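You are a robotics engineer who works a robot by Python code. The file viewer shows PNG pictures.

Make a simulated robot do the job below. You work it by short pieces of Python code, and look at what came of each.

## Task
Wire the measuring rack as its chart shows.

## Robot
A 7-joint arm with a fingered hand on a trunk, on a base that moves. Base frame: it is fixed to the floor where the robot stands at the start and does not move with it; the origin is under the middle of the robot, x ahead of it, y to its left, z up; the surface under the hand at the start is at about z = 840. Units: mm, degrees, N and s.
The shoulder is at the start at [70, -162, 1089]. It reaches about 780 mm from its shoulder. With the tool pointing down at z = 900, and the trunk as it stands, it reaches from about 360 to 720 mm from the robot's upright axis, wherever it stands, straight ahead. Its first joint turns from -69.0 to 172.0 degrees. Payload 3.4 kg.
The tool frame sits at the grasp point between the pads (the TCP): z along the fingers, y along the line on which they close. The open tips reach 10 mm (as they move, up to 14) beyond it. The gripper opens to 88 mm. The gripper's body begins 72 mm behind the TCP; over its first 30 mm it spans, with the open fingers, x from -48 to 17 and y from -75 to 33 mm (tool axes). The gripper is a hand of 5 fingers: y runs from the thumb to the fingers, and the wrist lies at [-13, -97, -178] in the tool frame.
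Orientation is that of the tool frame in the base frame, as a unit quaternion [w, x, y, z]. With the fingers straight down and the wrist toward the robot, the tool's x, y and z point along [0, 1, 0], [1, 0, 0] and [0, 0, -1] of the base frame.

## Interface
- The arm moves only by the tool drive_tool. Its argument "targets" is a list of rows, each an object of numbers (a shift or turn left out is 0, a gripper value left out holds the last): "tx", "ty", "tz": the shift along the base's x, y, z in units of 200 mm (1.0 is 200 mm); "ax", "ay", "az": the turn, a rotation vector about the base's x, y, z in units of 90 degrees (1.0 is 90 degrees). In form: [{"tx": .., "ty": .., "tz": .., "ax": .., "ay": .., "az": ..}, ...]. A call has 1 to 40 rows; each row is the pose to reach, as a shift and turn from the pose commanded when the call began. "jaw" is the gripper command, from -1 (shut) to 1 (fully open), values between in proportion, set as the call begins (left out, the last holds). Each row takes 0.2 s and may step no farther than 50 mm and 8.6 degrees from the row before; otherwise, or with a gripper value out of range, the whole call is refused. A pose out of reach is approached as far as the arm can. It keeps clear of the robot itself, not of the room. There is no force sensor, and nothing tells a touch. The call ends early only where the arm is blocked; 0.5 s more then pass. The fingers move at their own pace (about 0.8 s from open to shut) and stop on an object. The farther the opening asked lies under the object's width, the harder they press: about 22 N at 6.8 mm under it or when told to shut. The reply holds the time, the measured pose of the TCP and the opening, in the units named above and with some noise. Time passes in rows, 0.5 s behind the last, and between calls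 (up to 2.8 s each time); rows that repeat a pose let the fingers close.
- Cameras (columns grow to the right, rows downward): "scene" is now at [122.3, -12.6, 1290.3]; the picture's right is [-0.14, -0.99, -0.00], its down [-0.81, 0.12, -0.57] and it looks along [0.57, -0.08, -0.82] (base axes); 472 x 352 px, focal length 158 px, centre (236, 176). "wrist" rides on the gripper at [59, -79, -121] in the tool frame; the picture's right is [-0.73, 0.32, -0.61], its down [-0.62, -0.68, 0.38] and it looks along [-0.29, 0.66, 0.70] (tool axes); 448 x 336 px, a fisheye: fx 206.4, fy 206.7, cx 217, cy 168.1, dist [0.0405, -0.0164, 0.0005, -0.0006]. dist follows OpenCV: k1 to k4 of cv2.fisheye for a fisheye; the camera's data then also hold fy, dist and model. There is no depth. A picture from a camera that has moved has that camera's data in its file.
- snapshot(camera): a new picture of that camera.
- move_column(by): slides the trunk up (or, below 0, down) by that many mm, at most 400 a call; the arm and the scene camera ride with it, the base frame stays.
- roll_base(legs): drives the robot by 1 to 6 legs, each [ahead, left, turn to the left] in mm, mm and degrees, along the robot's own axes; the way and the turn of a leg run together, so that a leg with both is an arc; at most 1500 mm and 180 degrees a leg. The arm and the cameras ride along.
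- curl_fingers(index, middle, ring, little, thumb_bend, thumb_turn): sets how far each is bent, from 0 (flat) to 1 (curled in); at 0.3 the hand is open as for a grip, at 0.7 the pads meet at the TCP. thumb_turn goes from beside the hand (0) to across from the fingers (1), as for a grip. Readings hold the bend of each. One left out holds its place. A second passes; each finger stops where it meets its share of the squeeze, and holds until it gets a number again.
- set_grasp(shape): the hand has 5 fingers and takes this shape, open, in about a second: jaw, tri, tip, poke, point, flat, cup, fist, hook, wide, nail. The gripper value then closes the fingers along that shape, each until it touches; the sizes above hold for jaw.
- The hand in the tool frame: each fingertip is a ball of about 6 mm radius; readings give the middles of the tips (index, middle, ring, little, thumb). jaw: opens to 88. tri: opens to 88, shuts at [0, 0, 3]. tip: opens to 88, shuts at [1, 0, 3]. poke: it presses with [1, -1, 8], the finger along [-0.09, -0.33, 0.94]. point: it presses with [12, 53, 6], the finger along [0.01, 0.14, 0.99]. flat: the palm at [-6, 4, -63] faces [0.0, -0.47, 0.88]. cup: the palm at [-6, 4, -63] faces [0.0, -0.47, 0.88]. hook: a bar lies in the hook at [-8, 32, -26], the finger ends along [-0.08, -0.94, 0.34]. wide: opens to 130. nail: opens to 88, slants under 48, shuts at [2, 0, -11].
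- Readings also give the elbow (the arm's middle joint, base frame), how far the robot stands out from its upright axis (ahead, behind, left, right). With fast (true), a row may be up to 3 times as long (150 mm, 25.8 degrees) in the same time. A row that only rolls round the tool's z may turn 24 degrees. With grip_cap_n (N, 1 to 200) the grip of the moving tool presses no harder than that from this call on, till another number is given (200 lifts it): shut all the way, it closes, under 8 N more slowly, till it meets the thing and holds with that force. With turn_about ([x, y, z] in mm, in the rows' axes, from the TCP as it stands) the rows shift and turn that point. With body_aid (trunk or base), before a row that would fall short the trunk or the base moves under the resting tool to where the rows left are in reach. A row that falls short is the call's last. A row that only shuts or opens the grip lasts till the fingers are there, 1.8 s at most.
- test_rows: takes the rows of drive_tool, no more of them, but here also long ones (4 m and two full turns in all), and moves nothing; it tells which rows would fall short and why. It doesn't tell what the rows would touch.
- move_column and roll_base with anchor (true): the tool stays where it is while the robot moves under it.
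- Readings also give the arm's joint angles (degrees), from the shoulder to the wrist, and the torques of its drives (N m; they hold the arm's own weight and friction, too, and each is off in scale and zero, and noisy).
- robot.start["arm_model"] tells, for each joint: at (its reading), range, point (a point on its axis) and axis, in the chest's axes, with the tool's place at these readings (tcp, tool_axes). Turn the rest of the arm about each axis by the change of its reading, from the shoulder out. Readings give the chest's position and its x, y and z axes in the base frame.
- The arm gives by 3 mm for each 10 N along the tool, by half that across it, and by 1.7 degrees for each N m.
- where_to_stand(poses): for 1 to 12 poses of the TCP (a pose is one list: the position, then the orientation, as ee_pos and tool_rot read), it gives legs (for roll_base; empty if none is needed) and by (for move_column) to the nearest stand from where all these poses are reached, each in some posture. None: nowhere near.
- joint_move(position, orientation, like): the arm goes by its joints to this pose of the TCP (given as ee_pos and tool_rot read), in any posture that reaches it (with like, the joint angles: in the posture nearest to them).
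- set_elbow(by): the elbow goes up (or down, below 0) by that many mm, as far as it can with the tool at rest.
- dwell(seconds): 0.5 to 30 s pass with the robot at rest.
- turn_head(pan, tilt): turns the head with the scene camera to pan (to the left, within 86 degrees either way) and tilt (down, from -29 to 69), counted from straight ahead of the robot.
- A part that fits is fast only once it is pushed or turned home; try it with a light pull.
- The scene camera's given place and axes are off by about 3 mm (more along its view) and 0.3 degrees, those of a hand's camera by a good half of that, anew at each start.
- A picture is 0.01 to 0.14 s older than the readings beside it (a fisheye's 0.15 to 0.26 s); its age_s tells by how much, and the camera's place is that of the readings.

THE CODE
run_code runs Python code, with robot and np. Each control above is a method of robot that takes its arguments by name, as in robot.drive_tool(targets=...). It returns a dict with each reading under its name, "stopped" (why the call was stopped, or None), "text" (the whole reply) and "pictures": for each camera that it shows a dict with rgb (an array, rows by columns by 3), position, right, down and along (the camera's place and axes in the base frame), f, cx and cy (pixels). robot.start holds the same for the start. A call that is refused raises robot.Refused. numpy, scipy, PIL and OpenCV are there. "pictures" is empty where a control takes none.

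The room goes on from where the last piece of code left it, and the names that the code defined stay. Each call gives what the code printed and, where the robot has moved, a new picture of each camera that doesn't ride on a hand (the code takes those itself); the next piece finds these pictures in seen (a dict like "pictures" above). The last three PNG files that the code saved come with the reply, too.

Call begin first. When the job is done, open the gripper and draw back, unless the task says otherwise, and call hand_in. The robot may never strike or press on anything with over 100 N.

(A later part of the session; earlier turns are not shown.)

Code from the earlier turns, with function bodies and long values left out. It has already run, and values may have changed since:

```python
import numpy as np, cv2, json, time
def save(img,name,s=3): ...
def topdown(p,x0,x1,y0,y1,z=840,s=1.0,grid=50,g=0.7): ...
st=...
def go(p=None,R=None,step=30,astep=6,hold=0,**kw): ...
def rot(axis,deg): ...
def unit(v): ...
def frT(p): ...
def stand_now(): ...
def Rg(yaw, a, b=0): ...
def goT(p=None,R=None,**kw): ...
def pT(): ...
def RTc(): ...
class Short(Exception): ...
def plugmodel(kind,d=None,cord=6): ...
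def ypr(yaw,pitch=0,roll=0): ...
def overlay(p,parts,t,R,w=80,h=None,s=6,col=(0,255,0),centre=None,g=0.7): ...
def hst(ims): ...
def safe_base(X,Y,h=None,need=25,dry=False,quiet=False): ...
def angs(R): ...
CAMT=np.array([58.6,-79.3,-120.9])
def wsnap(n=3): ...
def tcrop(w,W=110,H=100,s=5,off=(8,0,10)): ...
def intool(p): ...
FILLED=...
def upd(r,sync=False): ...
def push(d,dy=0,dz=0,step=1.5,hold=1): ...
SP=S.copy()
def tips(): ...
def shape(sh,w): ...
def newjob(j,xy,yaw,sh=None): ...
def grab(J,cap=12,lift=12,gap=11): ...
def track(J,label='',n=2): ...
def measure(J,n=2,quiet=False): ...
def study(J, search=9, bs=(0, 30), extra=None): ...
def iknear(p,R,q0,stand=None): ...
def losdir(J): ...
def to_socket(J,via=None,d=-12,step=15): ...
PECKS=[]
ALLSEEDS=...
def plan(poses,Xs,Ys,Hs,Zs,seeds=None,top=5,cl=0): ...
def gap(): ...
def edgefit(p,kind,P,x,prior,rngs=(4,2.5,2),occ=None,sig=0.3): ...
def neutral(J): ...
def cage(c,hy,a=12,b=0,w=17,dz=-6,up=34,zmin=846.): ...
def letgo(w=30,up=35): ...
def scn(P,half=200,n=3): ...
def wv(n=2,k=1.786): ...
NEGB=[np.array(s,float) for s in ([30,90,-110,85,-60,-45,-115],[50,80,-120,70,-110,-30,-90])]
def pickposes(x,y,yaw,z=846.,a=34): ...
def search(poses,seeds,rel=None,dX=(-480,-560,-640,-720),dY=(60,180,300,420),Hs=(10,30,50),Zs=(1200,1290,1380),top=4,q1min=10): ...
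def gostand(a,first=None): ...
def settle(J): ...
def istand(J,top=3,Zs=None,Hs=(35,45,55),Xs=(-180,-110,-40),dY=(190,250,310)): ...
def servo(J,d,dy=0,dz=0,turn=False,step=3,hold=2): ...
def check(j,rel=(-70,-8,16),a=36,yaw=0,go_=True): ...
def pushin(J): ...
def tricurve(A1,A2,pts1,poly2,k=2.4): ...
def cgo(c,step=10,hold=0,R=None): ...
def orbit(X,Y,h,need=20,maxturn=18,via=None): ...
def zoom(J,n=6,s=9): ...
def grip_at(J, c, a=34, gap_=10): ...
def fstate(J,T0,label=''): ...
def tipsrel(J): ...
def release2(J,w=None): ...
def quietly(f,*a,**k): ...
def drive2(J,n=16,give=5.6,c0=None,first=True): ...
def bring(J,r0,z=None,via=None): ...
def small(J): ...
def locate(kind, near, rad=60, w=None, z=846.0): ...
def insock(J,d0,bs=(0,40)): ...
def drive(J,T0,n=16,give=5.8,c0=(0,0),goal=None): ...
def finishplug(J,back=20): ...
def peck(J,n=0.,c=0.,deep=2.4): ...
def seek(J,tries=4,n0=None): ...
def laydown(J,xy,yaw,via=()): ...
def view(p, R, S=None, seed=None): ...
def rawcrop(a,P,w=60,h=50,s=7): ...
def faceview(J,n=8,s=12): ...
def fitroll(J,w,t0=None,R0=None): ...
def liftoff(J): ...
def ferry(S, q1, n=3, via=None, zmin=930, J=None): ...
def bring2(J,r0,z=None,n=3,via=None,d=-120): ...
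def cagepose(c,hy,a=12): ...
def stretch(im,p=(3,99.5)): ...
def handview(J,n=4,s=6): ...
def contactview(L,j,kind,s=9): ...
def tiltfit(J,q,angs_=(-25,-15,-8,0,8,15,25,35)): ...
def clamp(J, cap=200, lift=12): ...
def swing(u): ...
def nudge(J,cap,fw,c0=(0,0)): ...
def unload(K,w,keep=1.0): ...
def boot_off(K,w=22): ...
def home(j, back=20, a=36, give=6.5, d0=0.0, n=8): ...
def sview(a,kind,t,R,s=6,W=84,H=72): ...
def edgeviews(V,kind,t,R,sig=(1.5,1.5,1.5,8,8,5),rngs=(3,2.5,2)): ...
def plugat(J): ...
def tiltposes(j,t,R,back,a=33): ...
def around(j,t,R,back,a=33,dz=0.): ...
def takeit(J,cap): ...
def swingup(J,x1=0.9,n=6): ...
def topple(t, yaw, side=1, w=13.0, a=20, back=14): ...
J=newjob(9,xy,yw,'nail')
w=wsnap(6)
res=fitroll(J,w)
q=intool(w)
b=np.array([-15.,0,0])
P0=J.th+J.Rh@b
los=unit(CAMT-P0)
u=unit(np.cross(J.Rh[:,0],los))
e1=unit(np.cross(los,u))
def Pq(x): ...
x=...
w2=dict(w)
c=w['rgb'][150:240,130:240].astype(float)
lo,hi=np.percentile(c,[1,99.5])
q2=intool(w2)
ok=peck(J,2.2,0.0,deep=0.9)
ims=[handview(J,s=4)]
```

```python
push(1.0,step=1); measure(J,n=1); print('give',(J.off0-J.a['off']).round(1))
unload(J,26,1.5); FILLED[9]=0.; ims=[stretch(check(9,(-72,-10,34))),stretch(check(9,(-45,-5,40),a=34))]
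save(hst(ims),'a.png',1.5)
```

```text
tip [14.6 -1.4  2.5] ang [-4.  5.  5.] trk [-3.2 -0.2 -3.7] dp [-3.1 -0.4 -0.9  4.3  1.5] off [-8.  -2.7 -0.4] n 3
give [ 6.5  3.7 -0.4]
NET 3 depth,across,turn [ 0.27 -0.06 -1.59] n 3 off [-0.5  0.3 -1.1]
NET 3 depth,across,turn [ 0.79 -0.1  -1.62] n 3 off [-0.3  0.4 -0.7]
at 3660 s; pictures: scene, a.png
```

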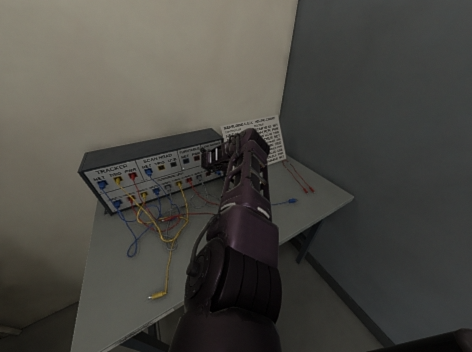

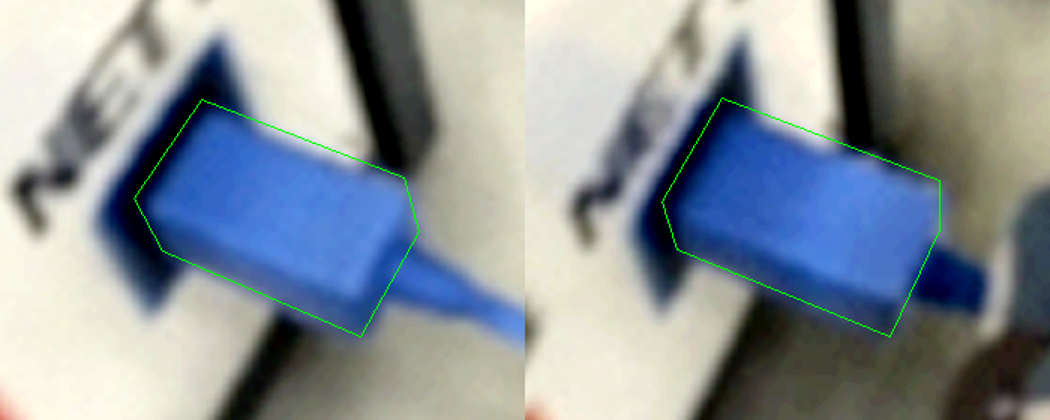

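```python
goT(pT()+[-70,0,40],step=20,quiet=True)
view(np.array([300,-250,1120.]),Rg(0,40,0),S=(-330,20,50,1380))
im=wv(3); save(im,'a.png',1); A=topdown(st.w,170,660,-540,150,845,1.2,50)
s=stand_now(); quietly(safe_base,s[0]-60,s[1]+180,s[2]); wv(3); B=topdown(st.w,170,660,-540,150,845,1.2,50)
save(A,'b.png',1); save(B,'c.png',1)
```

```text
at 3672 s; pictures: scene, a.png, b.png, c.png
```

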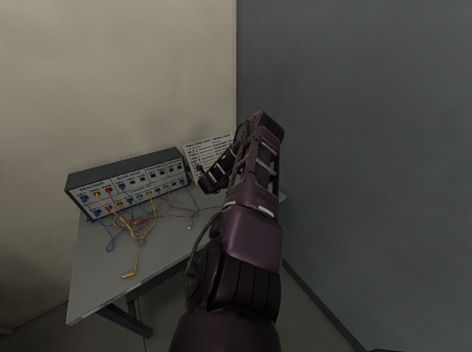

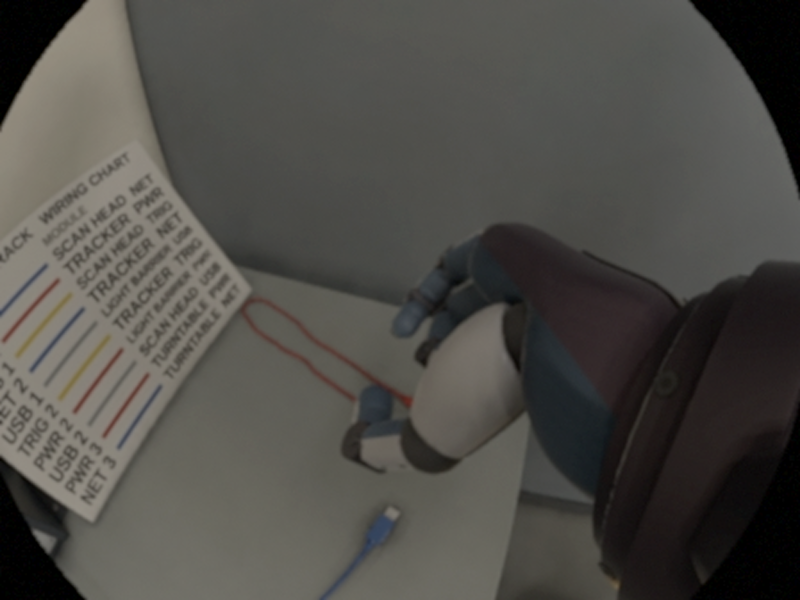

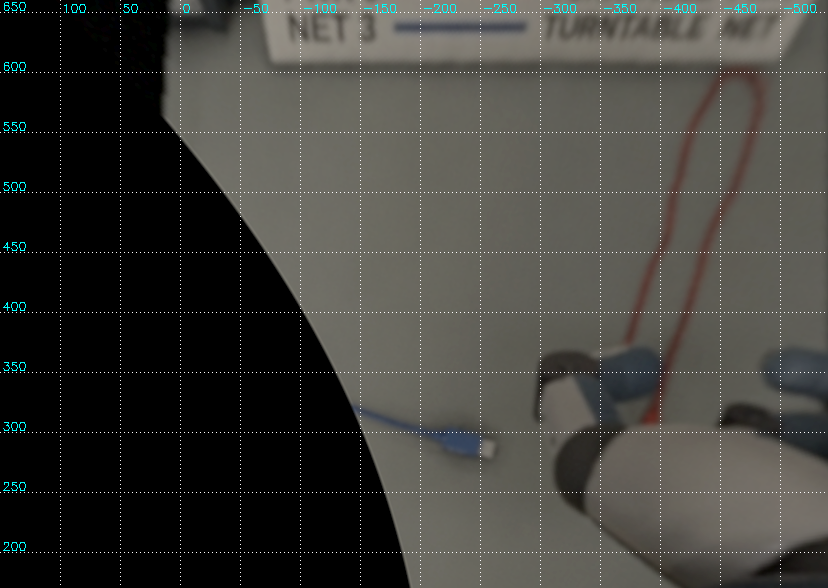

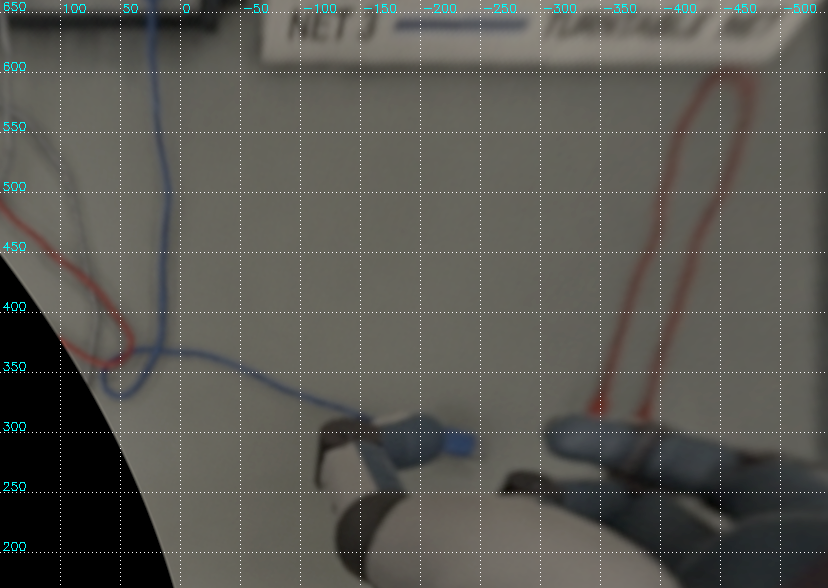

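```python
P=[cagepose((562,-425,885),-22,20),cagepose((562,-425,846),-22,20),cagepose((520,-400,1000),-15,20)]
r=search(P,[ALLSEEDS[0]],dX=(-560,-620,-680),dY=(260,340,420),Hs=(20,35,50),Zs=(1170,1230,1290),top=3); r0=(r,st.first)
P=[cagepose((570,-110,1245),55,14),cagepose((440,-110,1020),55,14),cagepose((270,-110,850),55,14)]
for k,p in enumerate(P):
    print(k); rr=plan([p],(p[0][0]-640,p[0][0]-560),(-280,-200,-100,0),(50,65,80,95),(1445,) if k==0 else (1300,1380),[ALLSEEDS[0],NEGB[0]],top=3,cl=-6)
```

```text
27.3 40 (-6, 0, 50, 1290) [ 17  88 -99  62 -99  37 -14] [  12  114  -92   98 -118   39    1]
22.9 40 (-6, 0, 50, 1230) [  23  100  -98   73 -102   42  -14] [  13  124  -90  102 -111   40   -9]
21.9 40 (-6, -80, 50, 1290) [  22   90  -90   76 -113   52   -1] [  16  114  -82  109 -120   56    6]
0
22.2 245 (np.float64(-69.02583826753119), -200, 80, 1445) [  37  122  -75  112 -123   59  -43]
20.5 245 (np.float64(-69.02583826753119), -280, 95, 1445) [  36  126  -85  106 -117   53  -39]
20.1 244 (np.float64(-69.02583826753119), -100, 65, 1445) [  42  117  -72  115 -127   61  -52]
1
33.6 225 (np.float64(-199.02583826753119), 0, 95, 1380) [ -27   88 -111   84  -37  -42  -81]
32.5 225 (np.float64(-119.02583826753119), 0, 80, 1380) [ -10  103 -101  111  -17  -49 -129]
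31.9 225 (np.float64(-119.02583826753119), -100, 95, 1380) [ -10  102 -105  112  -10  -47 -121]
2
35.3 65 (np.float64(-289.0258382675312), 0, 80, 1380) [  -2   72 -106   76   -8  -43 -131]
34.7 65 (np.float64(-289.0258382675312), -100, 95, 1300) [  -7   86 -104   96   -4  -46 -124]
33.5 65 (np.float64(-289.0258382675312), 0, 95, 1380) [ -20   63 -105   66  -14  -41 -104]
at 3672 s; pictures: none, as the robot has not moved
```

```python
shape('nail',15); gostand(r0[0][0],r0[1])
p,R=cagepose((535,-425,885),-22,20); goT(p,R,step=20,hold=3,quiet=True)
im=wv(3); save(im,'a.png',1); save(topdown(st.w,500,630,-500,-370,842.5,5,10),'b.png',1)
```

```text
stand [   7.   -8.   50. 1290.] tcp [ 578. -437.  952.] q [  24.  103.  -97.   76. -103.   43.  -16.]
at 3682 s; pictures: scene, a.png, b.png
```

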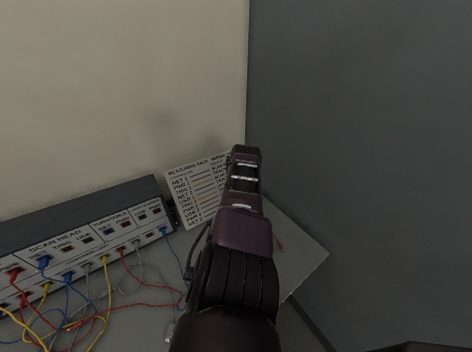

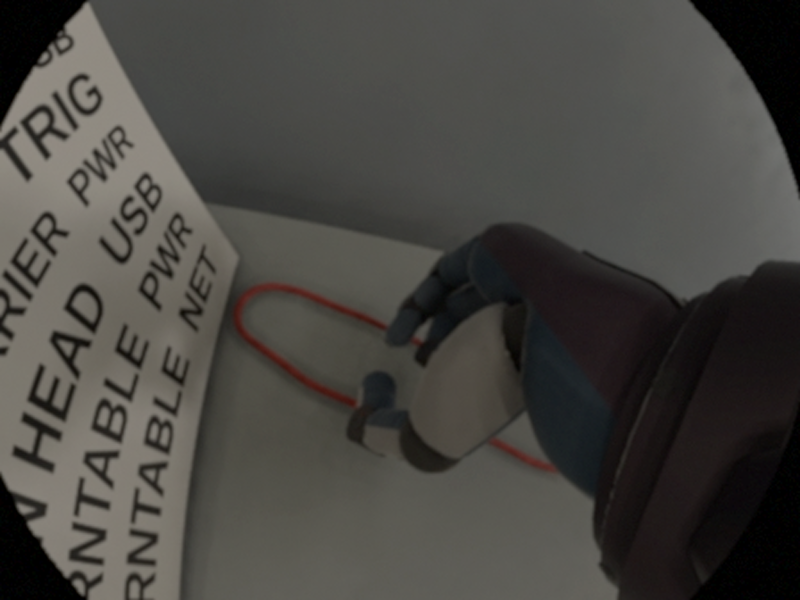

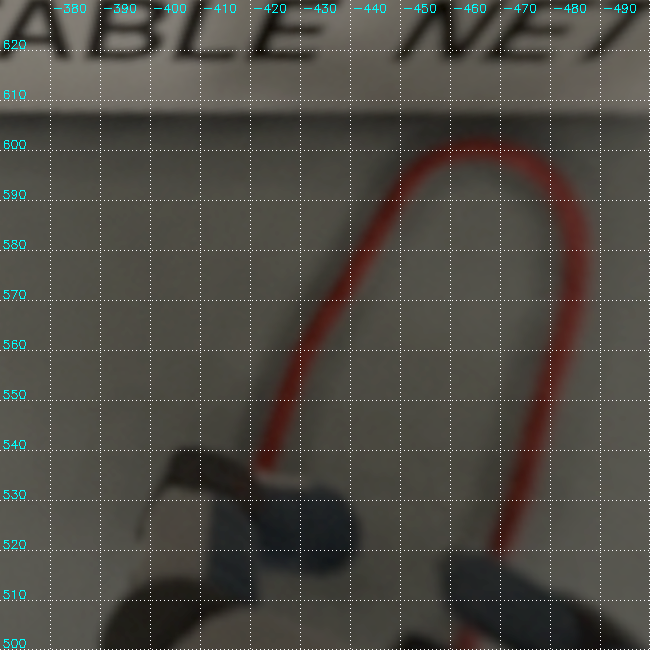

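```python
ims=cage((574,-441,846),-30,a=20,w=15,dz=-5.5,zmin=845.5)
goT(pT()+[-15,5,50],step=8,quiet=True,free=False,hold=2); print(tips())
save(hst(ims),'b.png',1); save(wv(2),'a.png',1)
```

```text
ix [4.1, 4.0, -10.6] th [3.3, -7.0, -11.9] d 11.1 w 0.0 [-0.5 -0.4  0.7]
ix [2.9, 3.4, -9.8] th [2.9, -7.8, -11.6] d 11.3 w 0.0
at 3690 s; pictures: scene, b.png, a.png
```

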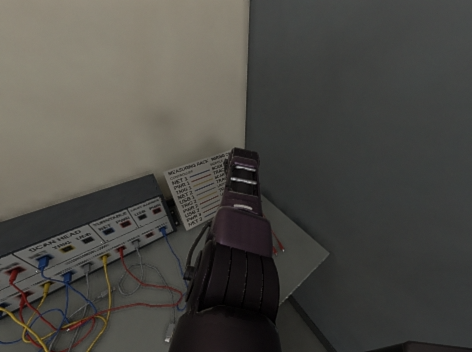

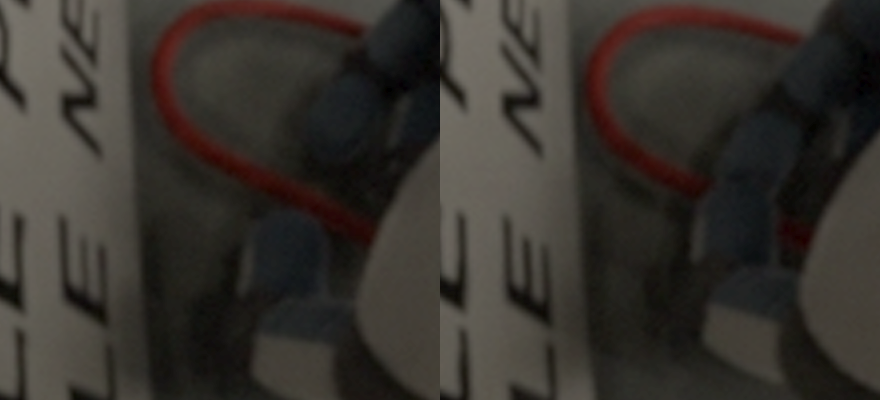

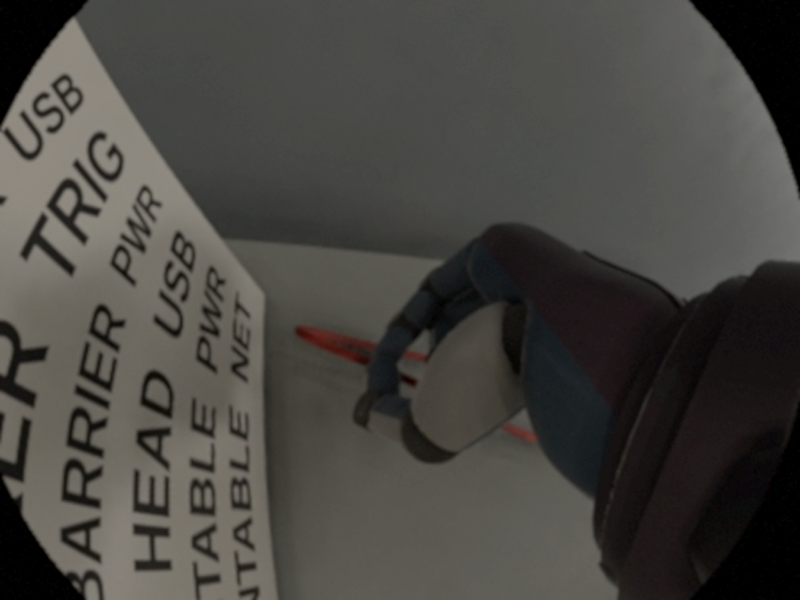

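```python
s=stand_now()
for k in range(2):
    upd(robot.move_column(by=75.),True); s=stand_now(); quietly(safe_base,s[0]-55,s[1]+10,s[2])
p,R=cagepose((430,-390,1240),-15,16); goT(p,R,step=18,astep=4,quiet=True); print(pT().round(),st.q.round(),tips())
p,R=cagepose((555,-110,1250),55,14); S=(-80,-200,80,1445); q1,e,m=iknear(p,R,[37,122,-75,112,-123,59,-43],S); print(q1.round(),e,m)
ferry(S,q1,n=3,zmin=1225); upd(robot.dwell(seconds=1.5),True)
save(scn((540,-110,1000),330),'a.png',1); save(wv(2),'b.png',1)
```

```text
[ 432. -390. 1227.] [  21.  129.  -88.  102. -102.   48.  -25.] ix [2.9, 3.4, -9.8] th [2.9, -7.8, -11.6] d 11.3 w 0.0
[  37.  122.  -75.  114. -122.   60.  -43.] 0.00010612277359813417 21.439864403767196
1 [ 474. -302. 1222.] [-124.  -56.   60. 1444.]
2 [ 519. -203. 1225.] [-121. -124.   70. 1445.]
3 [ 563. -113. 1239.] [ -73. -201.   80. 1444.]
at 3713 s; pictures: scene, a.png, b.png
```

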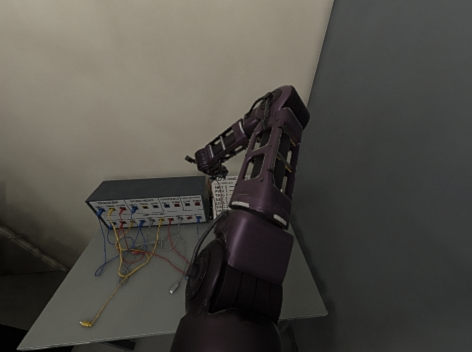

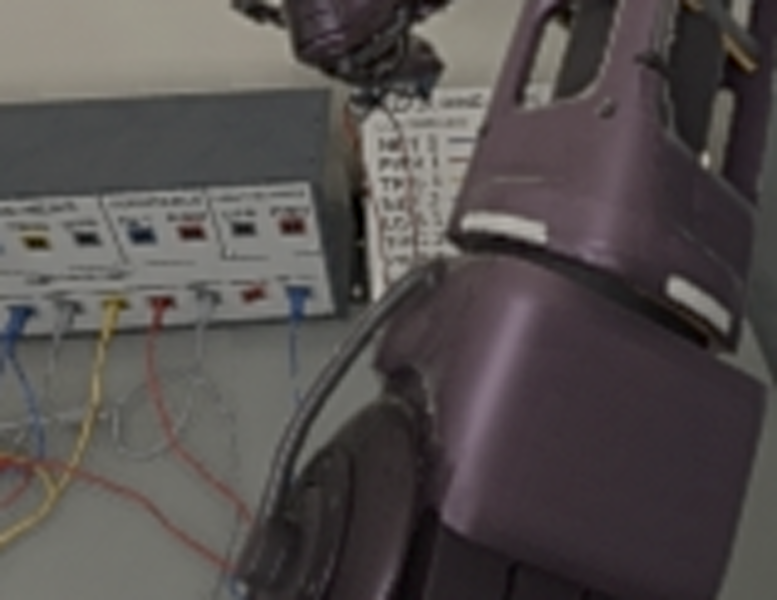

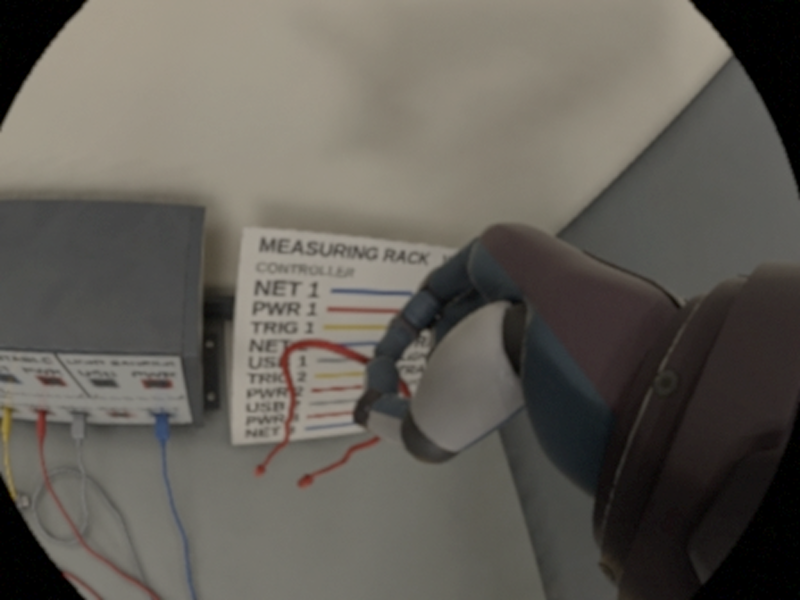

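```python
def shift(dx,dy=0):
    s=stand_now(); d=rot([0,0,1],-s[2])@np.array([dx,dy,0.]); r=robot.roll_base(legs=[[float(d[0]),float(d[1]),0.]]); upd(r,True)
    if r['stopped']: raise Short(r['stopped'])
ims=[]
def layto(x,z,y=-110,hy=55):
    # base and trunk carry most of it; the arm the rest
    c=pT()+RTc()@np.array([2.,-0.6,-11.5]); goT(pT()+np.array([x,y,z])-c,step=9,quiet=True,free=False)
layto(575,1245); layto(575,1215)
for k,(x,z) in enumerate(((555,1185),(525,1150),(490,1110))): layto(x,z)
ims.append(wv(1,1.0)); print(pT().round(),st.q.round())
upd(robot.roll_base(legs=[[float(v) for v in (rot([0,0,1],-stand_now()[2])@np.array([-170.,0,0]))[:2]]+[0.]],anchor=True),True)
upd(robot.move_column(by=-160.,anchor=True),True); print(pT().round(),st.q.round(),stand_now().round())
ims.append(wv(1,1.0)); save(hst(ims),'a.png',1.3)
```

```text
[ 491. -110. 1098.] [  31.  105.  -88.  120. -148.   64.  -10.]
[ 490. -107. 1099.] [  33.  115.  -67.   86. -110.   55.  -66.] [-244. -200.   80. 1284.]
at 3730 s; pictures: scene, a.png
```

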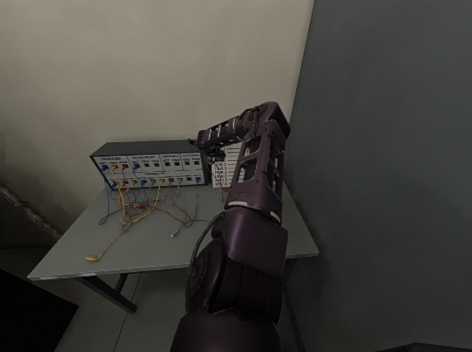

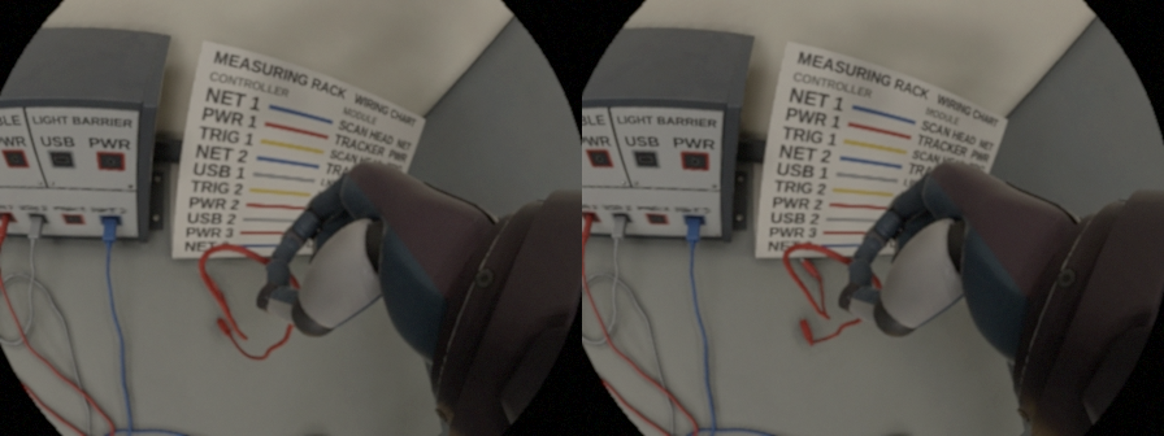

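```python
layto(430,1060); layto(375,1000); print(pT().round(),st.q.round())
upd(robot.roll_base(legs=[[float(v) for v in (rot([0,0,1],-stand_now()[2])@np.array([-150.,0,0]))[:2]]+[0.]],anchor=True),True)
upd(robot.move_column(by=-70.,anchor=True),True); i0=wv(1,1.0)
layto(310,935); layto(265,885); layto(240,852); print(pT().round(),st.q.round())
i1=wv(1,1.0); save(hst([i0,i1]),'a.png',1.3); save(scn((430,-100,840),300),'b.png',1)
```

```text
[ 376. -110.  988.] [  32.  112.  -83.  112. -137.   57.  -25.]
[ 241. -110.  840.] [  27.  100.  -87.   99. -143.   50.  -18.]
at 3747 s; pictures: scene, a.png, b.png
```

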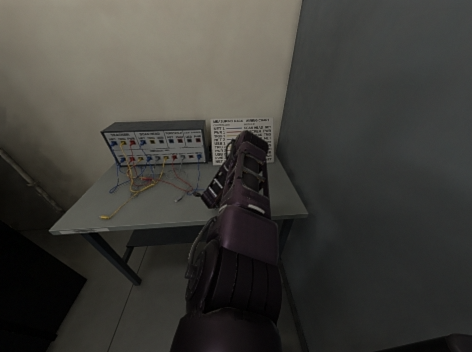

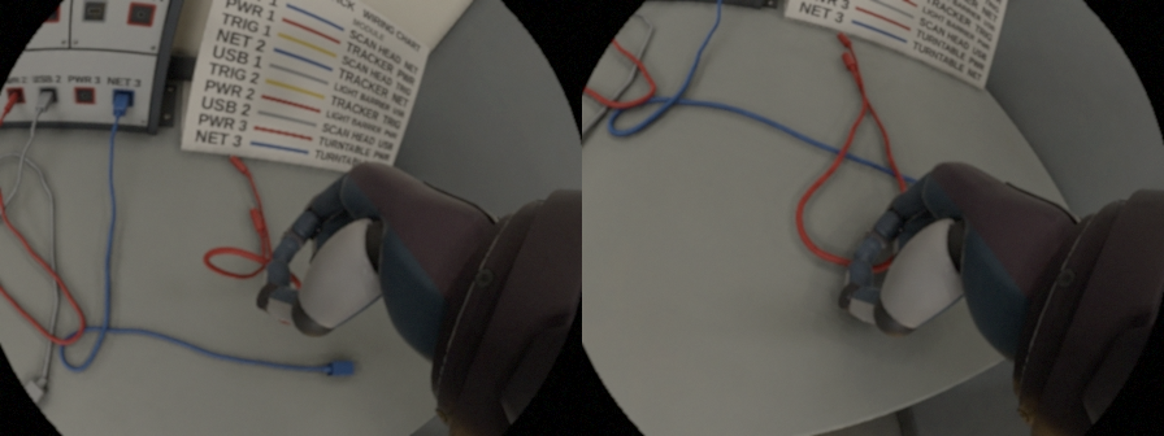

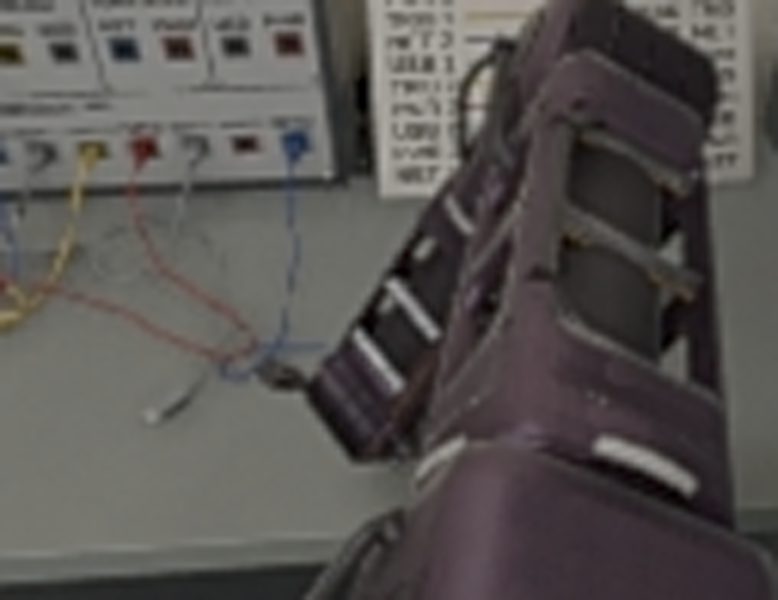

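```python
letgo(20,45)
r=search(pickposes(575,-145,10),[ALLSEEDS[0]],dX=(-700,-750),dY=(200,260),Hs=(50,58),Zs=(1170,1200),top=2)
gostand(r[0]); goT(pT()+[-70,-10,10],step=20,hold=3,quiet=True)
im=wv(3); save(im,'a.png',1); save(topdown(st.w,380,620,-230,-50,845,3.5,20),'b.png',1)
```

```text
25.9 42 (-206, 103, 50, 1170) [ 47  95 -89  54 -70  35 -75] [  39   94  -69   69 -131   55  -36]
23.1 42 (-206, 103, 50, 1200) [ 44  91 -92  50 -63  31 -79] [  44   91  -78   66 -133   52  -32]
stand [-204.   93.   50. 1169.] tcp [ 533. -176.  952.] q [ 50. 103. -77.  60. -80.  48. -72.]
at 3763 s; pictures: scene, a.png, b.png
```

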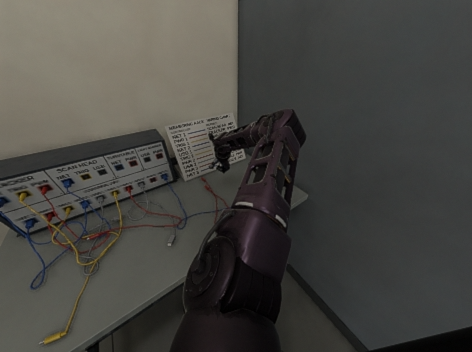

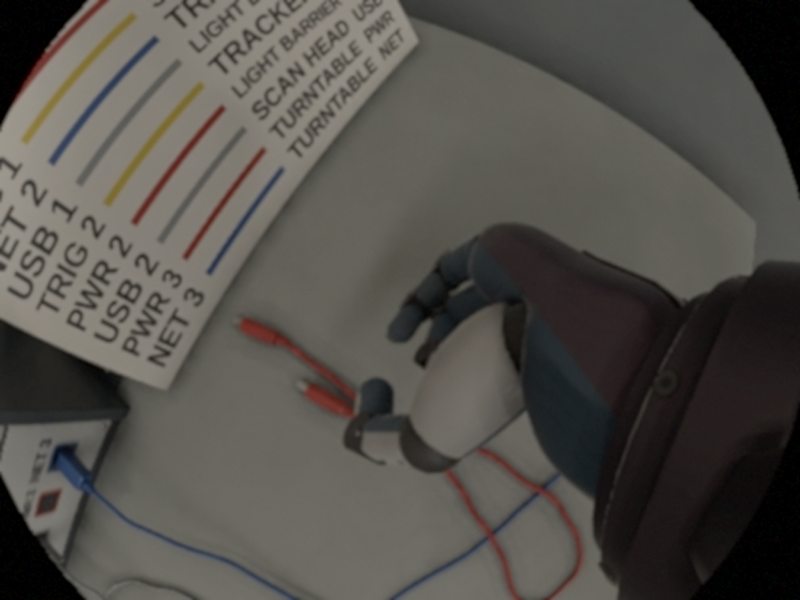

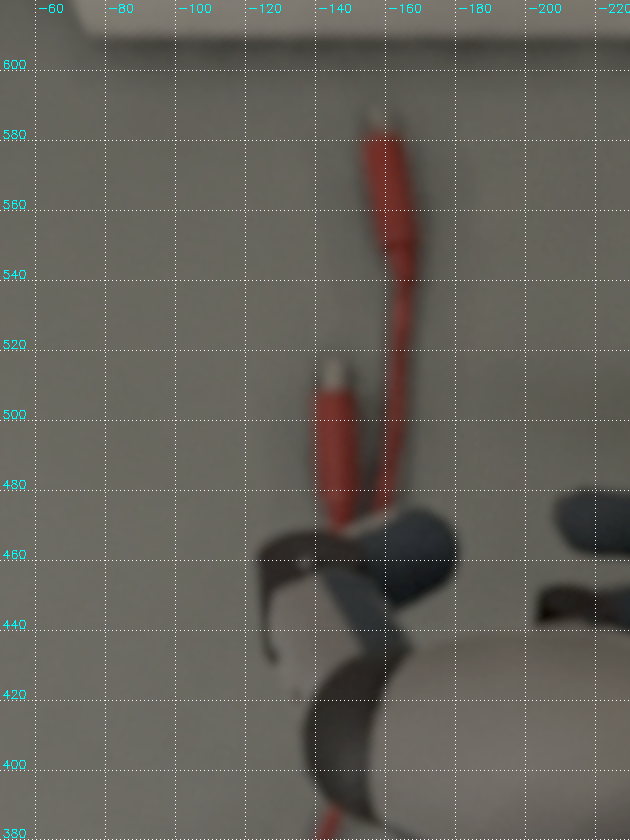

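```python
ims=cage((533,-165,846),0,a=22,w=14,dz=-5.5,zmin=845.6)
goT(pT()+[0,0,8],step=4,quiet=True,free=False); goT(pT()+[-8,-62,0],Rg(-15,22),step=8,quiet=True,free=False); goT(pT()+[0,0,-6],step=4,quiet=True,free=False); ims.append(tcrop(wsnap(1),s=4))
letgo(20,40); goT(np.array([470,-170,950.]),Rg(0,30),step=15,hold=3,quiet=True)
im=wv(3); save(im,'a.png',1); save(topdown(st.w,380,620,-270,-90,845,3.5,20),'b.png',1)
```

```text
ix [2.9, 3.6, -11.1] th [2.4, -6.9, -12.6] d 10.6 w 1.4 [-0.4 -2.1 -0.5]
at 3781 s; pictures: scene, a.png, b.png
```

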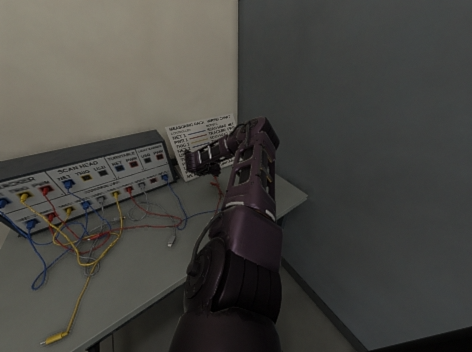

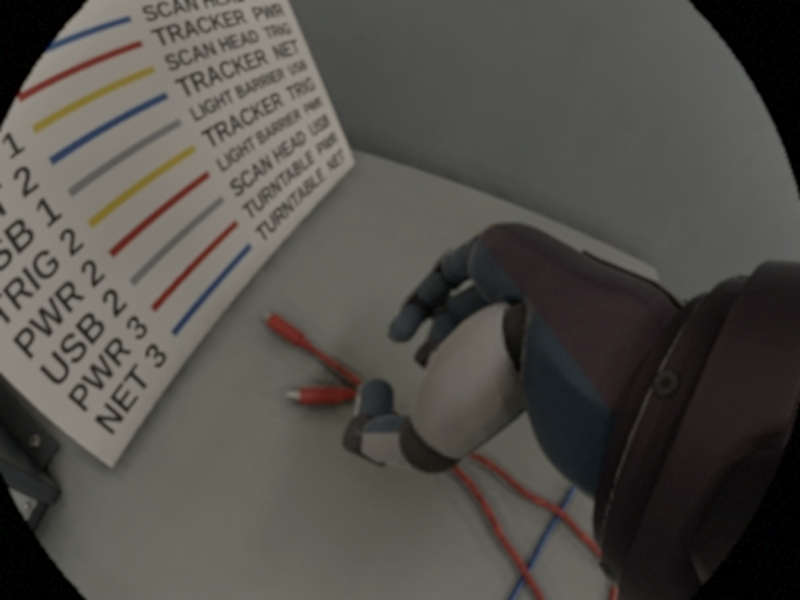

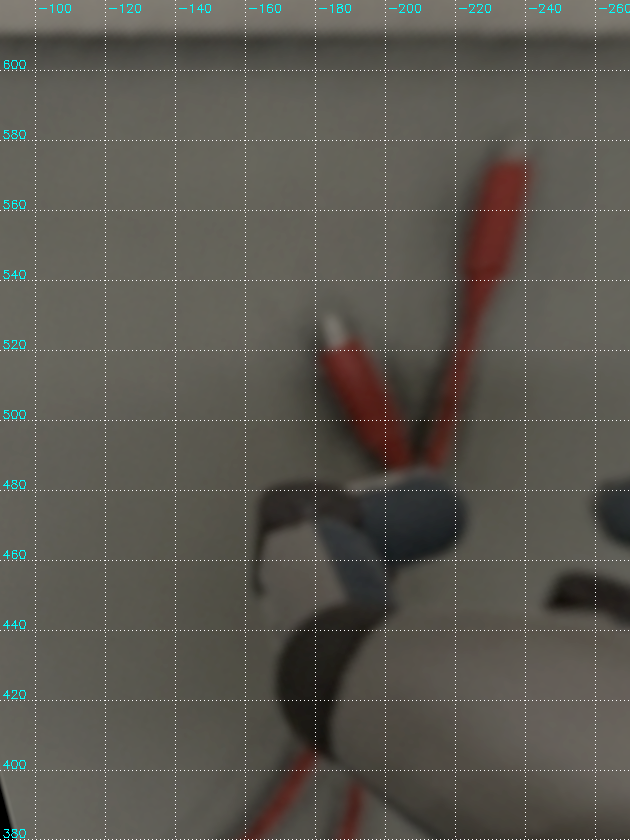

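```python
r=search(pickposes(521,-187,27),[ALLSEEDS[0]],dX=(-720,-770),dY=(0,60,120),Hs=(60,68,76),Zs=(1170,1210),top=2)
gostand(r[0]); shape('tip',22)
J=newjob(8,(521,-187),27,'tip'); J.hy=None
im=study(J,6); print(J.t.round(1),angs(J.R).round(1)); settle(J); print(J.t.round(1),angs(J.R).round(1),st.q.round(),J.off.round(1))
save(im,'a.png',1.3)
goT(pT()+ypr(27)@[-75,-20,30],step=15,hold=3,quiet=True); wv(3); save(topdown(st.w,380,600,-270,-110,845,4,20),'b.png',1)
```

```text
22.9 42 (-275, -87, 60, 1170) [ 48  97 -92  58 -65  33 -85] [  33   99  -69   77 -133   49  -33]
21.3 42 (-275, -87, 68, 1170) [  59  104 -113   54  -47   29  -98] [  23  108  -79   76 -127   35  -21]
stand [-273.  -88.   60. 1172.] tcp [ 487. -220.  951.] q [ 53. 105. -81.  64. -77.  46. -80.]
views [ 518.9 -185.6  846.2] [27.8 -0.5  0. ] pinch z 846.4
[ 518.9 -185.6  846.2] [27.8 -0.5  0. ]
fit pwr [ 518.6 -186.2  846.2] [27.3  0.   0. ] rms 5.0
[ 518.6 -186.2  846.2] [27.3  0.   0. ] [  41.   97.  -86.   79. -142.   45.  -18.] [-0.3  0.  -0.4]
at 3797 s; pictures: scene, a.png, b.png
```

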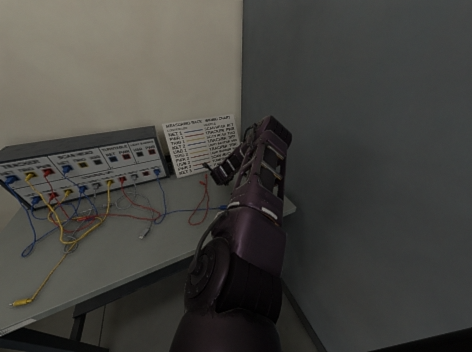

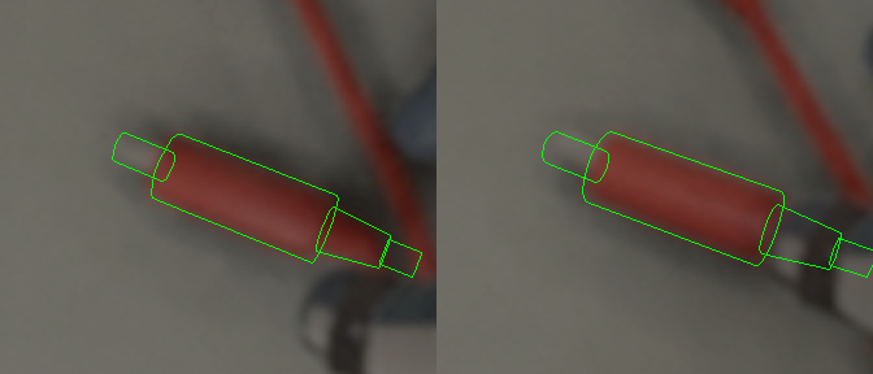

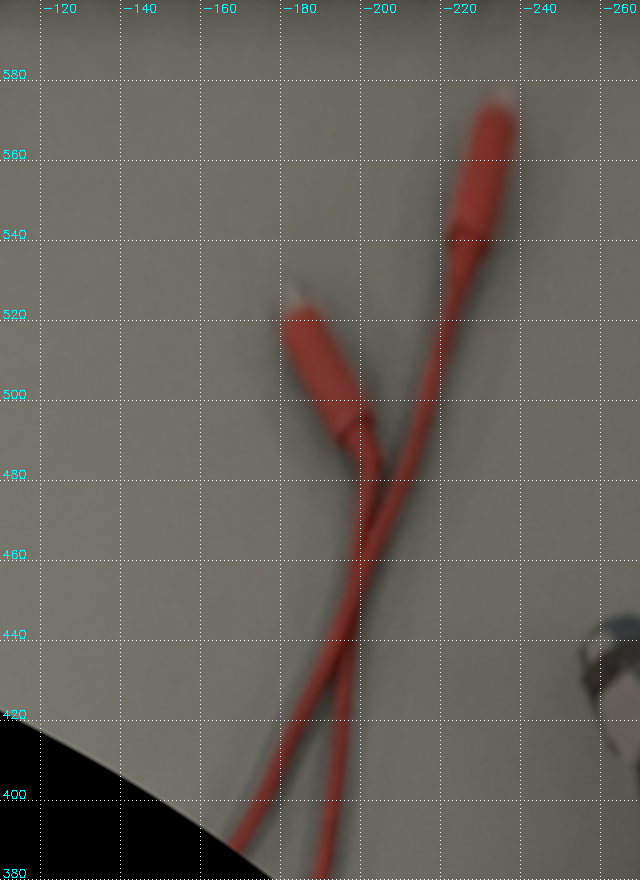

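```python
r=search(pickposes(573,-234,-13),[ALLSEEDS[0]],dX=(-620,-670,-720),dY=(340,400,460),Hs=(35,45,52),Zs=(1150,1190),top=2)
gostand(r[0]); shape('nail',23)
J=newjob(8,(573,-234),-13,'nail'); J.hy=None
im=study(J,6); print(J.t.round(1),angs(J.R).round(1)); settle(J); print(J.t.round(1),angs(J.R).round(1),st.q.round(),J.off.round(1))
J.back=18; J.zc=845.9
ims=grab(J,cap=5,lift=8); print(J.w0['cp'].round(1),J.w0['tp'].round(1))
goT(pT()+[-20,10,35],step=6,quiet=True,free=False,hold=1); ims.append(track(J,'out'))
save(hst([im]+ims),'a.png',0.8)
```

```text
25.2 42 (-130, 167, 45, 1150) [ 45 106 -95  65 -75  33 -53] [  17  104  -62   71 -118   56  -23]
22.7 42 (-80, 227, 35, 1150) [ 45 104 -89  68 -80  34 -56] [  23  102  -60   77 -126   58  -26]
stand [-131.  166.   46. 1151.] tcp [ 530. -226.  949.] q [ 47. 114. -83.  70. -80.  46. -54.]
views [ 568.1 -235.3  843.6] [-14.1  -0.8   0. ] pinch z 843.9
[ 568.1 -235.3  843.6] [-14.1  -0.8   0. ]
fit pwr [ 567.6 -234.1  846.2] [-13.9   0.    0. ] rms 3.7
[ 567.6 -234.1  846.2] [-13.9   0.    0. ] [  32.  101.  -82.   76. -126.   55.  -12.] [1.7 1.2 0.4]
off [1.  0.4 0.2] shut ix [3.9, 6.1, -9.9] th [1.9, -14.5, -12.5] d 20.9 w 4.6
fit pwr [ 567.4 -234.3  846.2] [-14.8   0.    0. ] rms 9.0
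pinch in plug [-17.9   1.    0.9] in-hand a 34.1
lift trk [-0.2 -0.3 -1.6] dp [-0.3  0.7  0.6  0.5 -1.3] rms 11 ix [3.0, 5.8, -8.8] th [1.7, -14.2, -10.8] d 20.1 w 3.7
[ 552.2 -234.5  835.2] [ 552.9 -233.4  836. ]
out trk [-0.3 -0.3  1.2] dp [-0.4  0.7  0.6 -0.9  0.1] rms 12 ix [3.0, 5.8, -8.8] th [1.7, -14.2, -10.8] d 20.1 w 3.7
at 3822 s; pictures: scene, a.png
```

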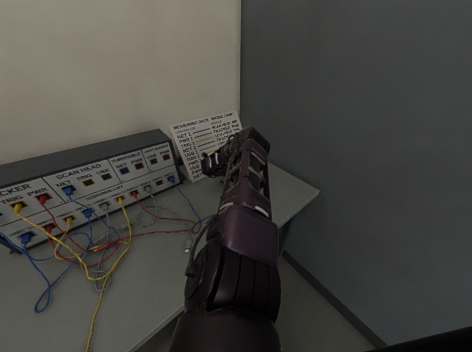

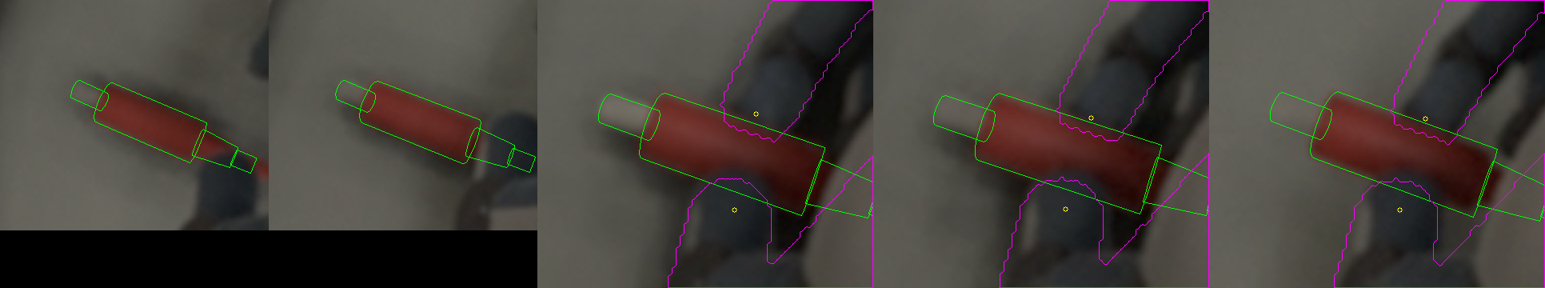

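```python
r=istand(J,Xs=(-150,-120),dY=(280,310),Hs=(50,55),Zs=(1150,1180),top=2)
bring2(J,r[0],z=945,n=2)
to_socket(J,d=-12,step=10); servo(J,-6,turn=True); measure(J); print(tips(),st.q.round())
save(handview(J,n=3,s=6),'a.png',1.2); save(wv(1),'b.png',1)
```

```text
27.7 1 (-120, 375, 55, 1180) [  36  119  -91   99 -133   51   -5] [  27   96  -81   59 -119   42  -24]
26.2 1 (-150, 375, 55, 1150) [  37  119  -85   92 -126   52  -17] [  30   93  -73   48 -115   45  -39]
leg 1 [516. -88. 948.] trk [-0.4 -0.3  2.5] dp [-0.4  0.7  0.6 -1.6  0.7] rms 12 ix [3.0, 5.8, -8.8] th [1.7, -14.2, -10.8] d 20.1 w 3.7
leg 2 [495.  58. 950.] trk [-0.1 -0.2  5.3] dp [-0.3  1.2  1.6 -3.7  0.9] rms 11 ix [2.9, 4.1, -10.3] th [1.9, -14.2, -11.1] d 18.3 w 4.4
[  35.  123.  -94.  107. -138.   51.    2.] [495.  58. 950.]
  tip [-13.8   0.9  -2.9] ang [ 5. -1. -1.] trk [-0.6 -0.2 -0.6] dp [-0.6  0.2  0.1  0.8  0.4] off [-1.3 -0.  -1. ] n 3
  tip [-4.5 -0.6 -0.7] ang [-2. -1.  1.] trk [0.1 0.1 0.4] dp [ 0.   0.2  0.5 -0.7 -0.6] off [ 0.1 -0.3 -1.2] n 4
ix [2.9, 6.4, -9.0] th [1.9, -13.8, -11.0] d 20.3 w 4.4 [  34.   99.  -87.   68. -124.   46.  -17.]
at 3836 s; pictures: scene, a.png, b.png
```

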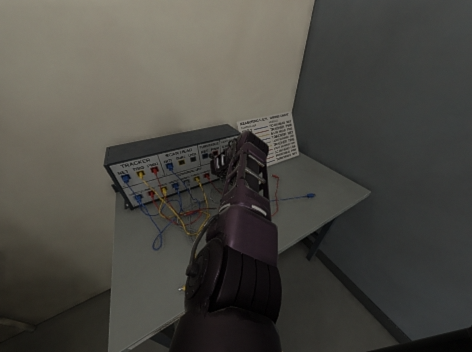

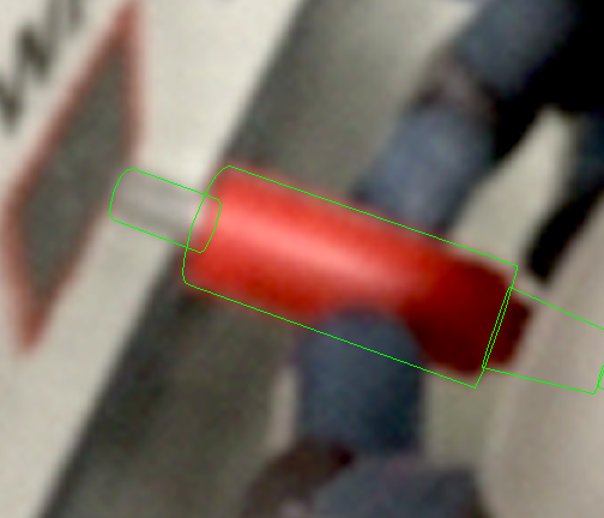

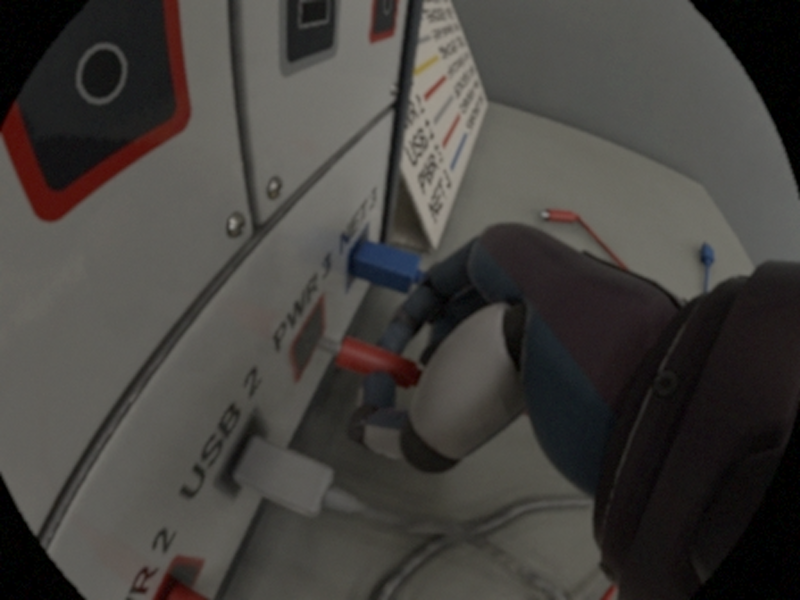

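```python
src='''
def tap(J,n=0.,c=0.,deep=1.1,lagmax=0.9):
    v=losdir(J); u=np.array([v[1],-v[0]]); aim=-v*n+u*c; Xc=0.1
    for k in range(5):
        big=np.abs(J.ang[:2]).max()>3.5 and k<2
        if not big and np.linalg.norm(J.rel[1:]-aim)<1.0 and Xc-5<J.rel[0]<Xc-2.0: break
        servo(J,Xc-(5.5 if big else 3.6),*aim,hold=1,turn=big,step=4); measure(J,n=2,quiet=True)
    tr=[float(J.rel[0])]; ok=False; at=J.rel[1:].copy(); base=[]; lag=0; d0=J.dp[0]
    for k in range(20):
        r0=J.rel.copy(); e=aim-r0[1:]; en=np.hypot(e@v*0.7,e@u); g=Xc-r0[0]; free=g>0.1 and lag<0.3
        s=1.1 if g>2.6 else (0.6 if en<0.45 else 0.3 if g>1.2 or k>10 else 0.1) if free else 0.55
        push(s,*(np.clip(e*0.6,-1,1) if free else np.zeros(2)),step=2.5,hold=1); measure(J,n=2,quiet=True); tr.append(round(float(J.rel[0]),1))
        if free: at=J.rel[1:].copy()
        # how far the commanded tip is ahead of the seen one
        x=(RK.T@(pT()-SP[J.j]))[0]-J.rel[0]
        if J.rel[0]<-0.5: base.append(x)
        lag=x-np.median(base[-4:]) if base else 0
        if J.rel[0]>deep and tr[-2]>deep-0.8: ok=True; break
        if lag>lagmax+0.3 and J.rel[0]>-1: break
    print('tap %.1f %.1f'%(n,c),'IN' if ok else 'miss','X',tr[-7:],'lag %.1f'%lag,'n,c %.1f %.1f'%(-at@v,at@u),'ang',J.ang.round(0),'dp',J.dp.round(1)); PECKS.append((J.j,len(J.log)-1,ok,float(-at@v),float(at@u),float(np.mean(tr[-2:]))))
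    J.off0=neutral(J); im=contactview(J.log[-1],J.j,J.kind)
    if not ok: push(-lag-3.5,step=3,hold=1); measure(J,n=2,quiet=True)
    return ok,im
def nudge(J,cap,fw,c0=(0,0)):
    c=plugat(J); e=np.clip(-(c[1:]-c0)*0.7,-1.5,1.5)
    if J.a['position'][0]+fw>SP[J.j,0]-20 and J.a['position'][2]<1115: raise Short('camera near')
    go(frT(pT()+RK@np.r_[fw,e]),None,step=1.0,hold=1,jaw=-1,grip_cap_n=cap,quiet=True,free=False); measure(J,n=2,quiet=True)
    print(cap,'depth %.1f give %.1f'%(J.rel[0],J.off0[0]-J.a['off'][0]),'tips',tipsrel(J).round(1),'plug',plugat(J)[1:].round(1),'dp',J.dp.round(1),'d %.1f'%gap()); return contactview(J.log[-1],J.j,J.kind,s=5)
'''
open('lib82.py','w').write(src); exec(src)
ims=[]
for n,c in ((0.8,0.1),):
    ok,im=tap(J,n,c); ims.append(im)
    if ok: break
save(hst(ims+[handview(J,n=1,s=5)]),'a.png',1)
```

```text
tap 0.8 0.1 miss X [-1.1, -0.4, -0.3, -0.1, -0.1, 0.2, 0.1] lag 1.3 n,c 0.7 -0.4 ang [ 0. -0. -1.] dp [-1.2  0.4  0.3  1.2 -0.2]
at 3844 s; pictures: scene, a.png
```

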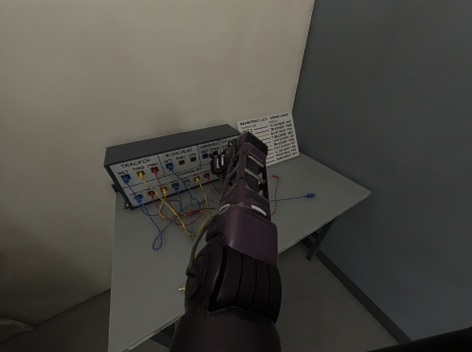

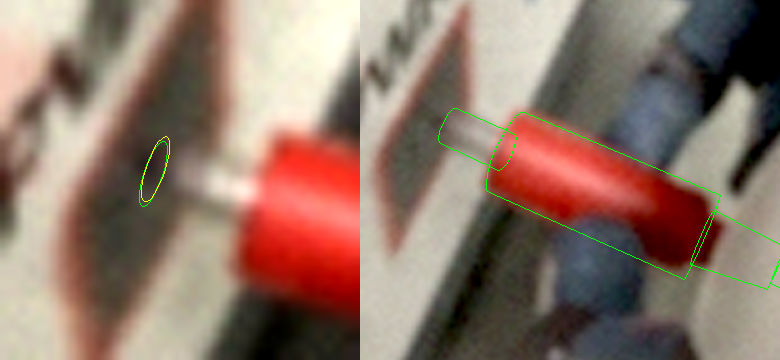

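```python
ims=[]
for n,c in ((2.1,0.3),(3.5,0.3)):
    ok,im=tap(J,n,c); ims.append(im)
    if ok or abs(J.dp[3])>5: break
save(hst(ims+[handview(J,n=2,s=5)]),'a.png',1); print(tips())
```

```text
tap 2.1 0.3 miss X [-1.5, -0.9, -0.8, -0.4, -0.0, 0.4, 0.3] lag 1.3 n,c 2.3 -0.1 ang [ 6. -1. -1.] dp [-1.4  0.7  0.1  1.1 -0.5]
tap 3.5 0.3 miss X [-1.7, -1.1, 0.3, 0.3, 0.3, 0.2, 0.2] lag 1.5 n,c 3.1 0.8 ang [3. 1. 0.] dp [-2.   0.6  0.5  0.6  0.7]
ix [2.6, 5.6, -9.0] th [1.6, -14.3, -11.0] d 20.0 w 4.0
at 3860 s; pictures: scene, a.png
```

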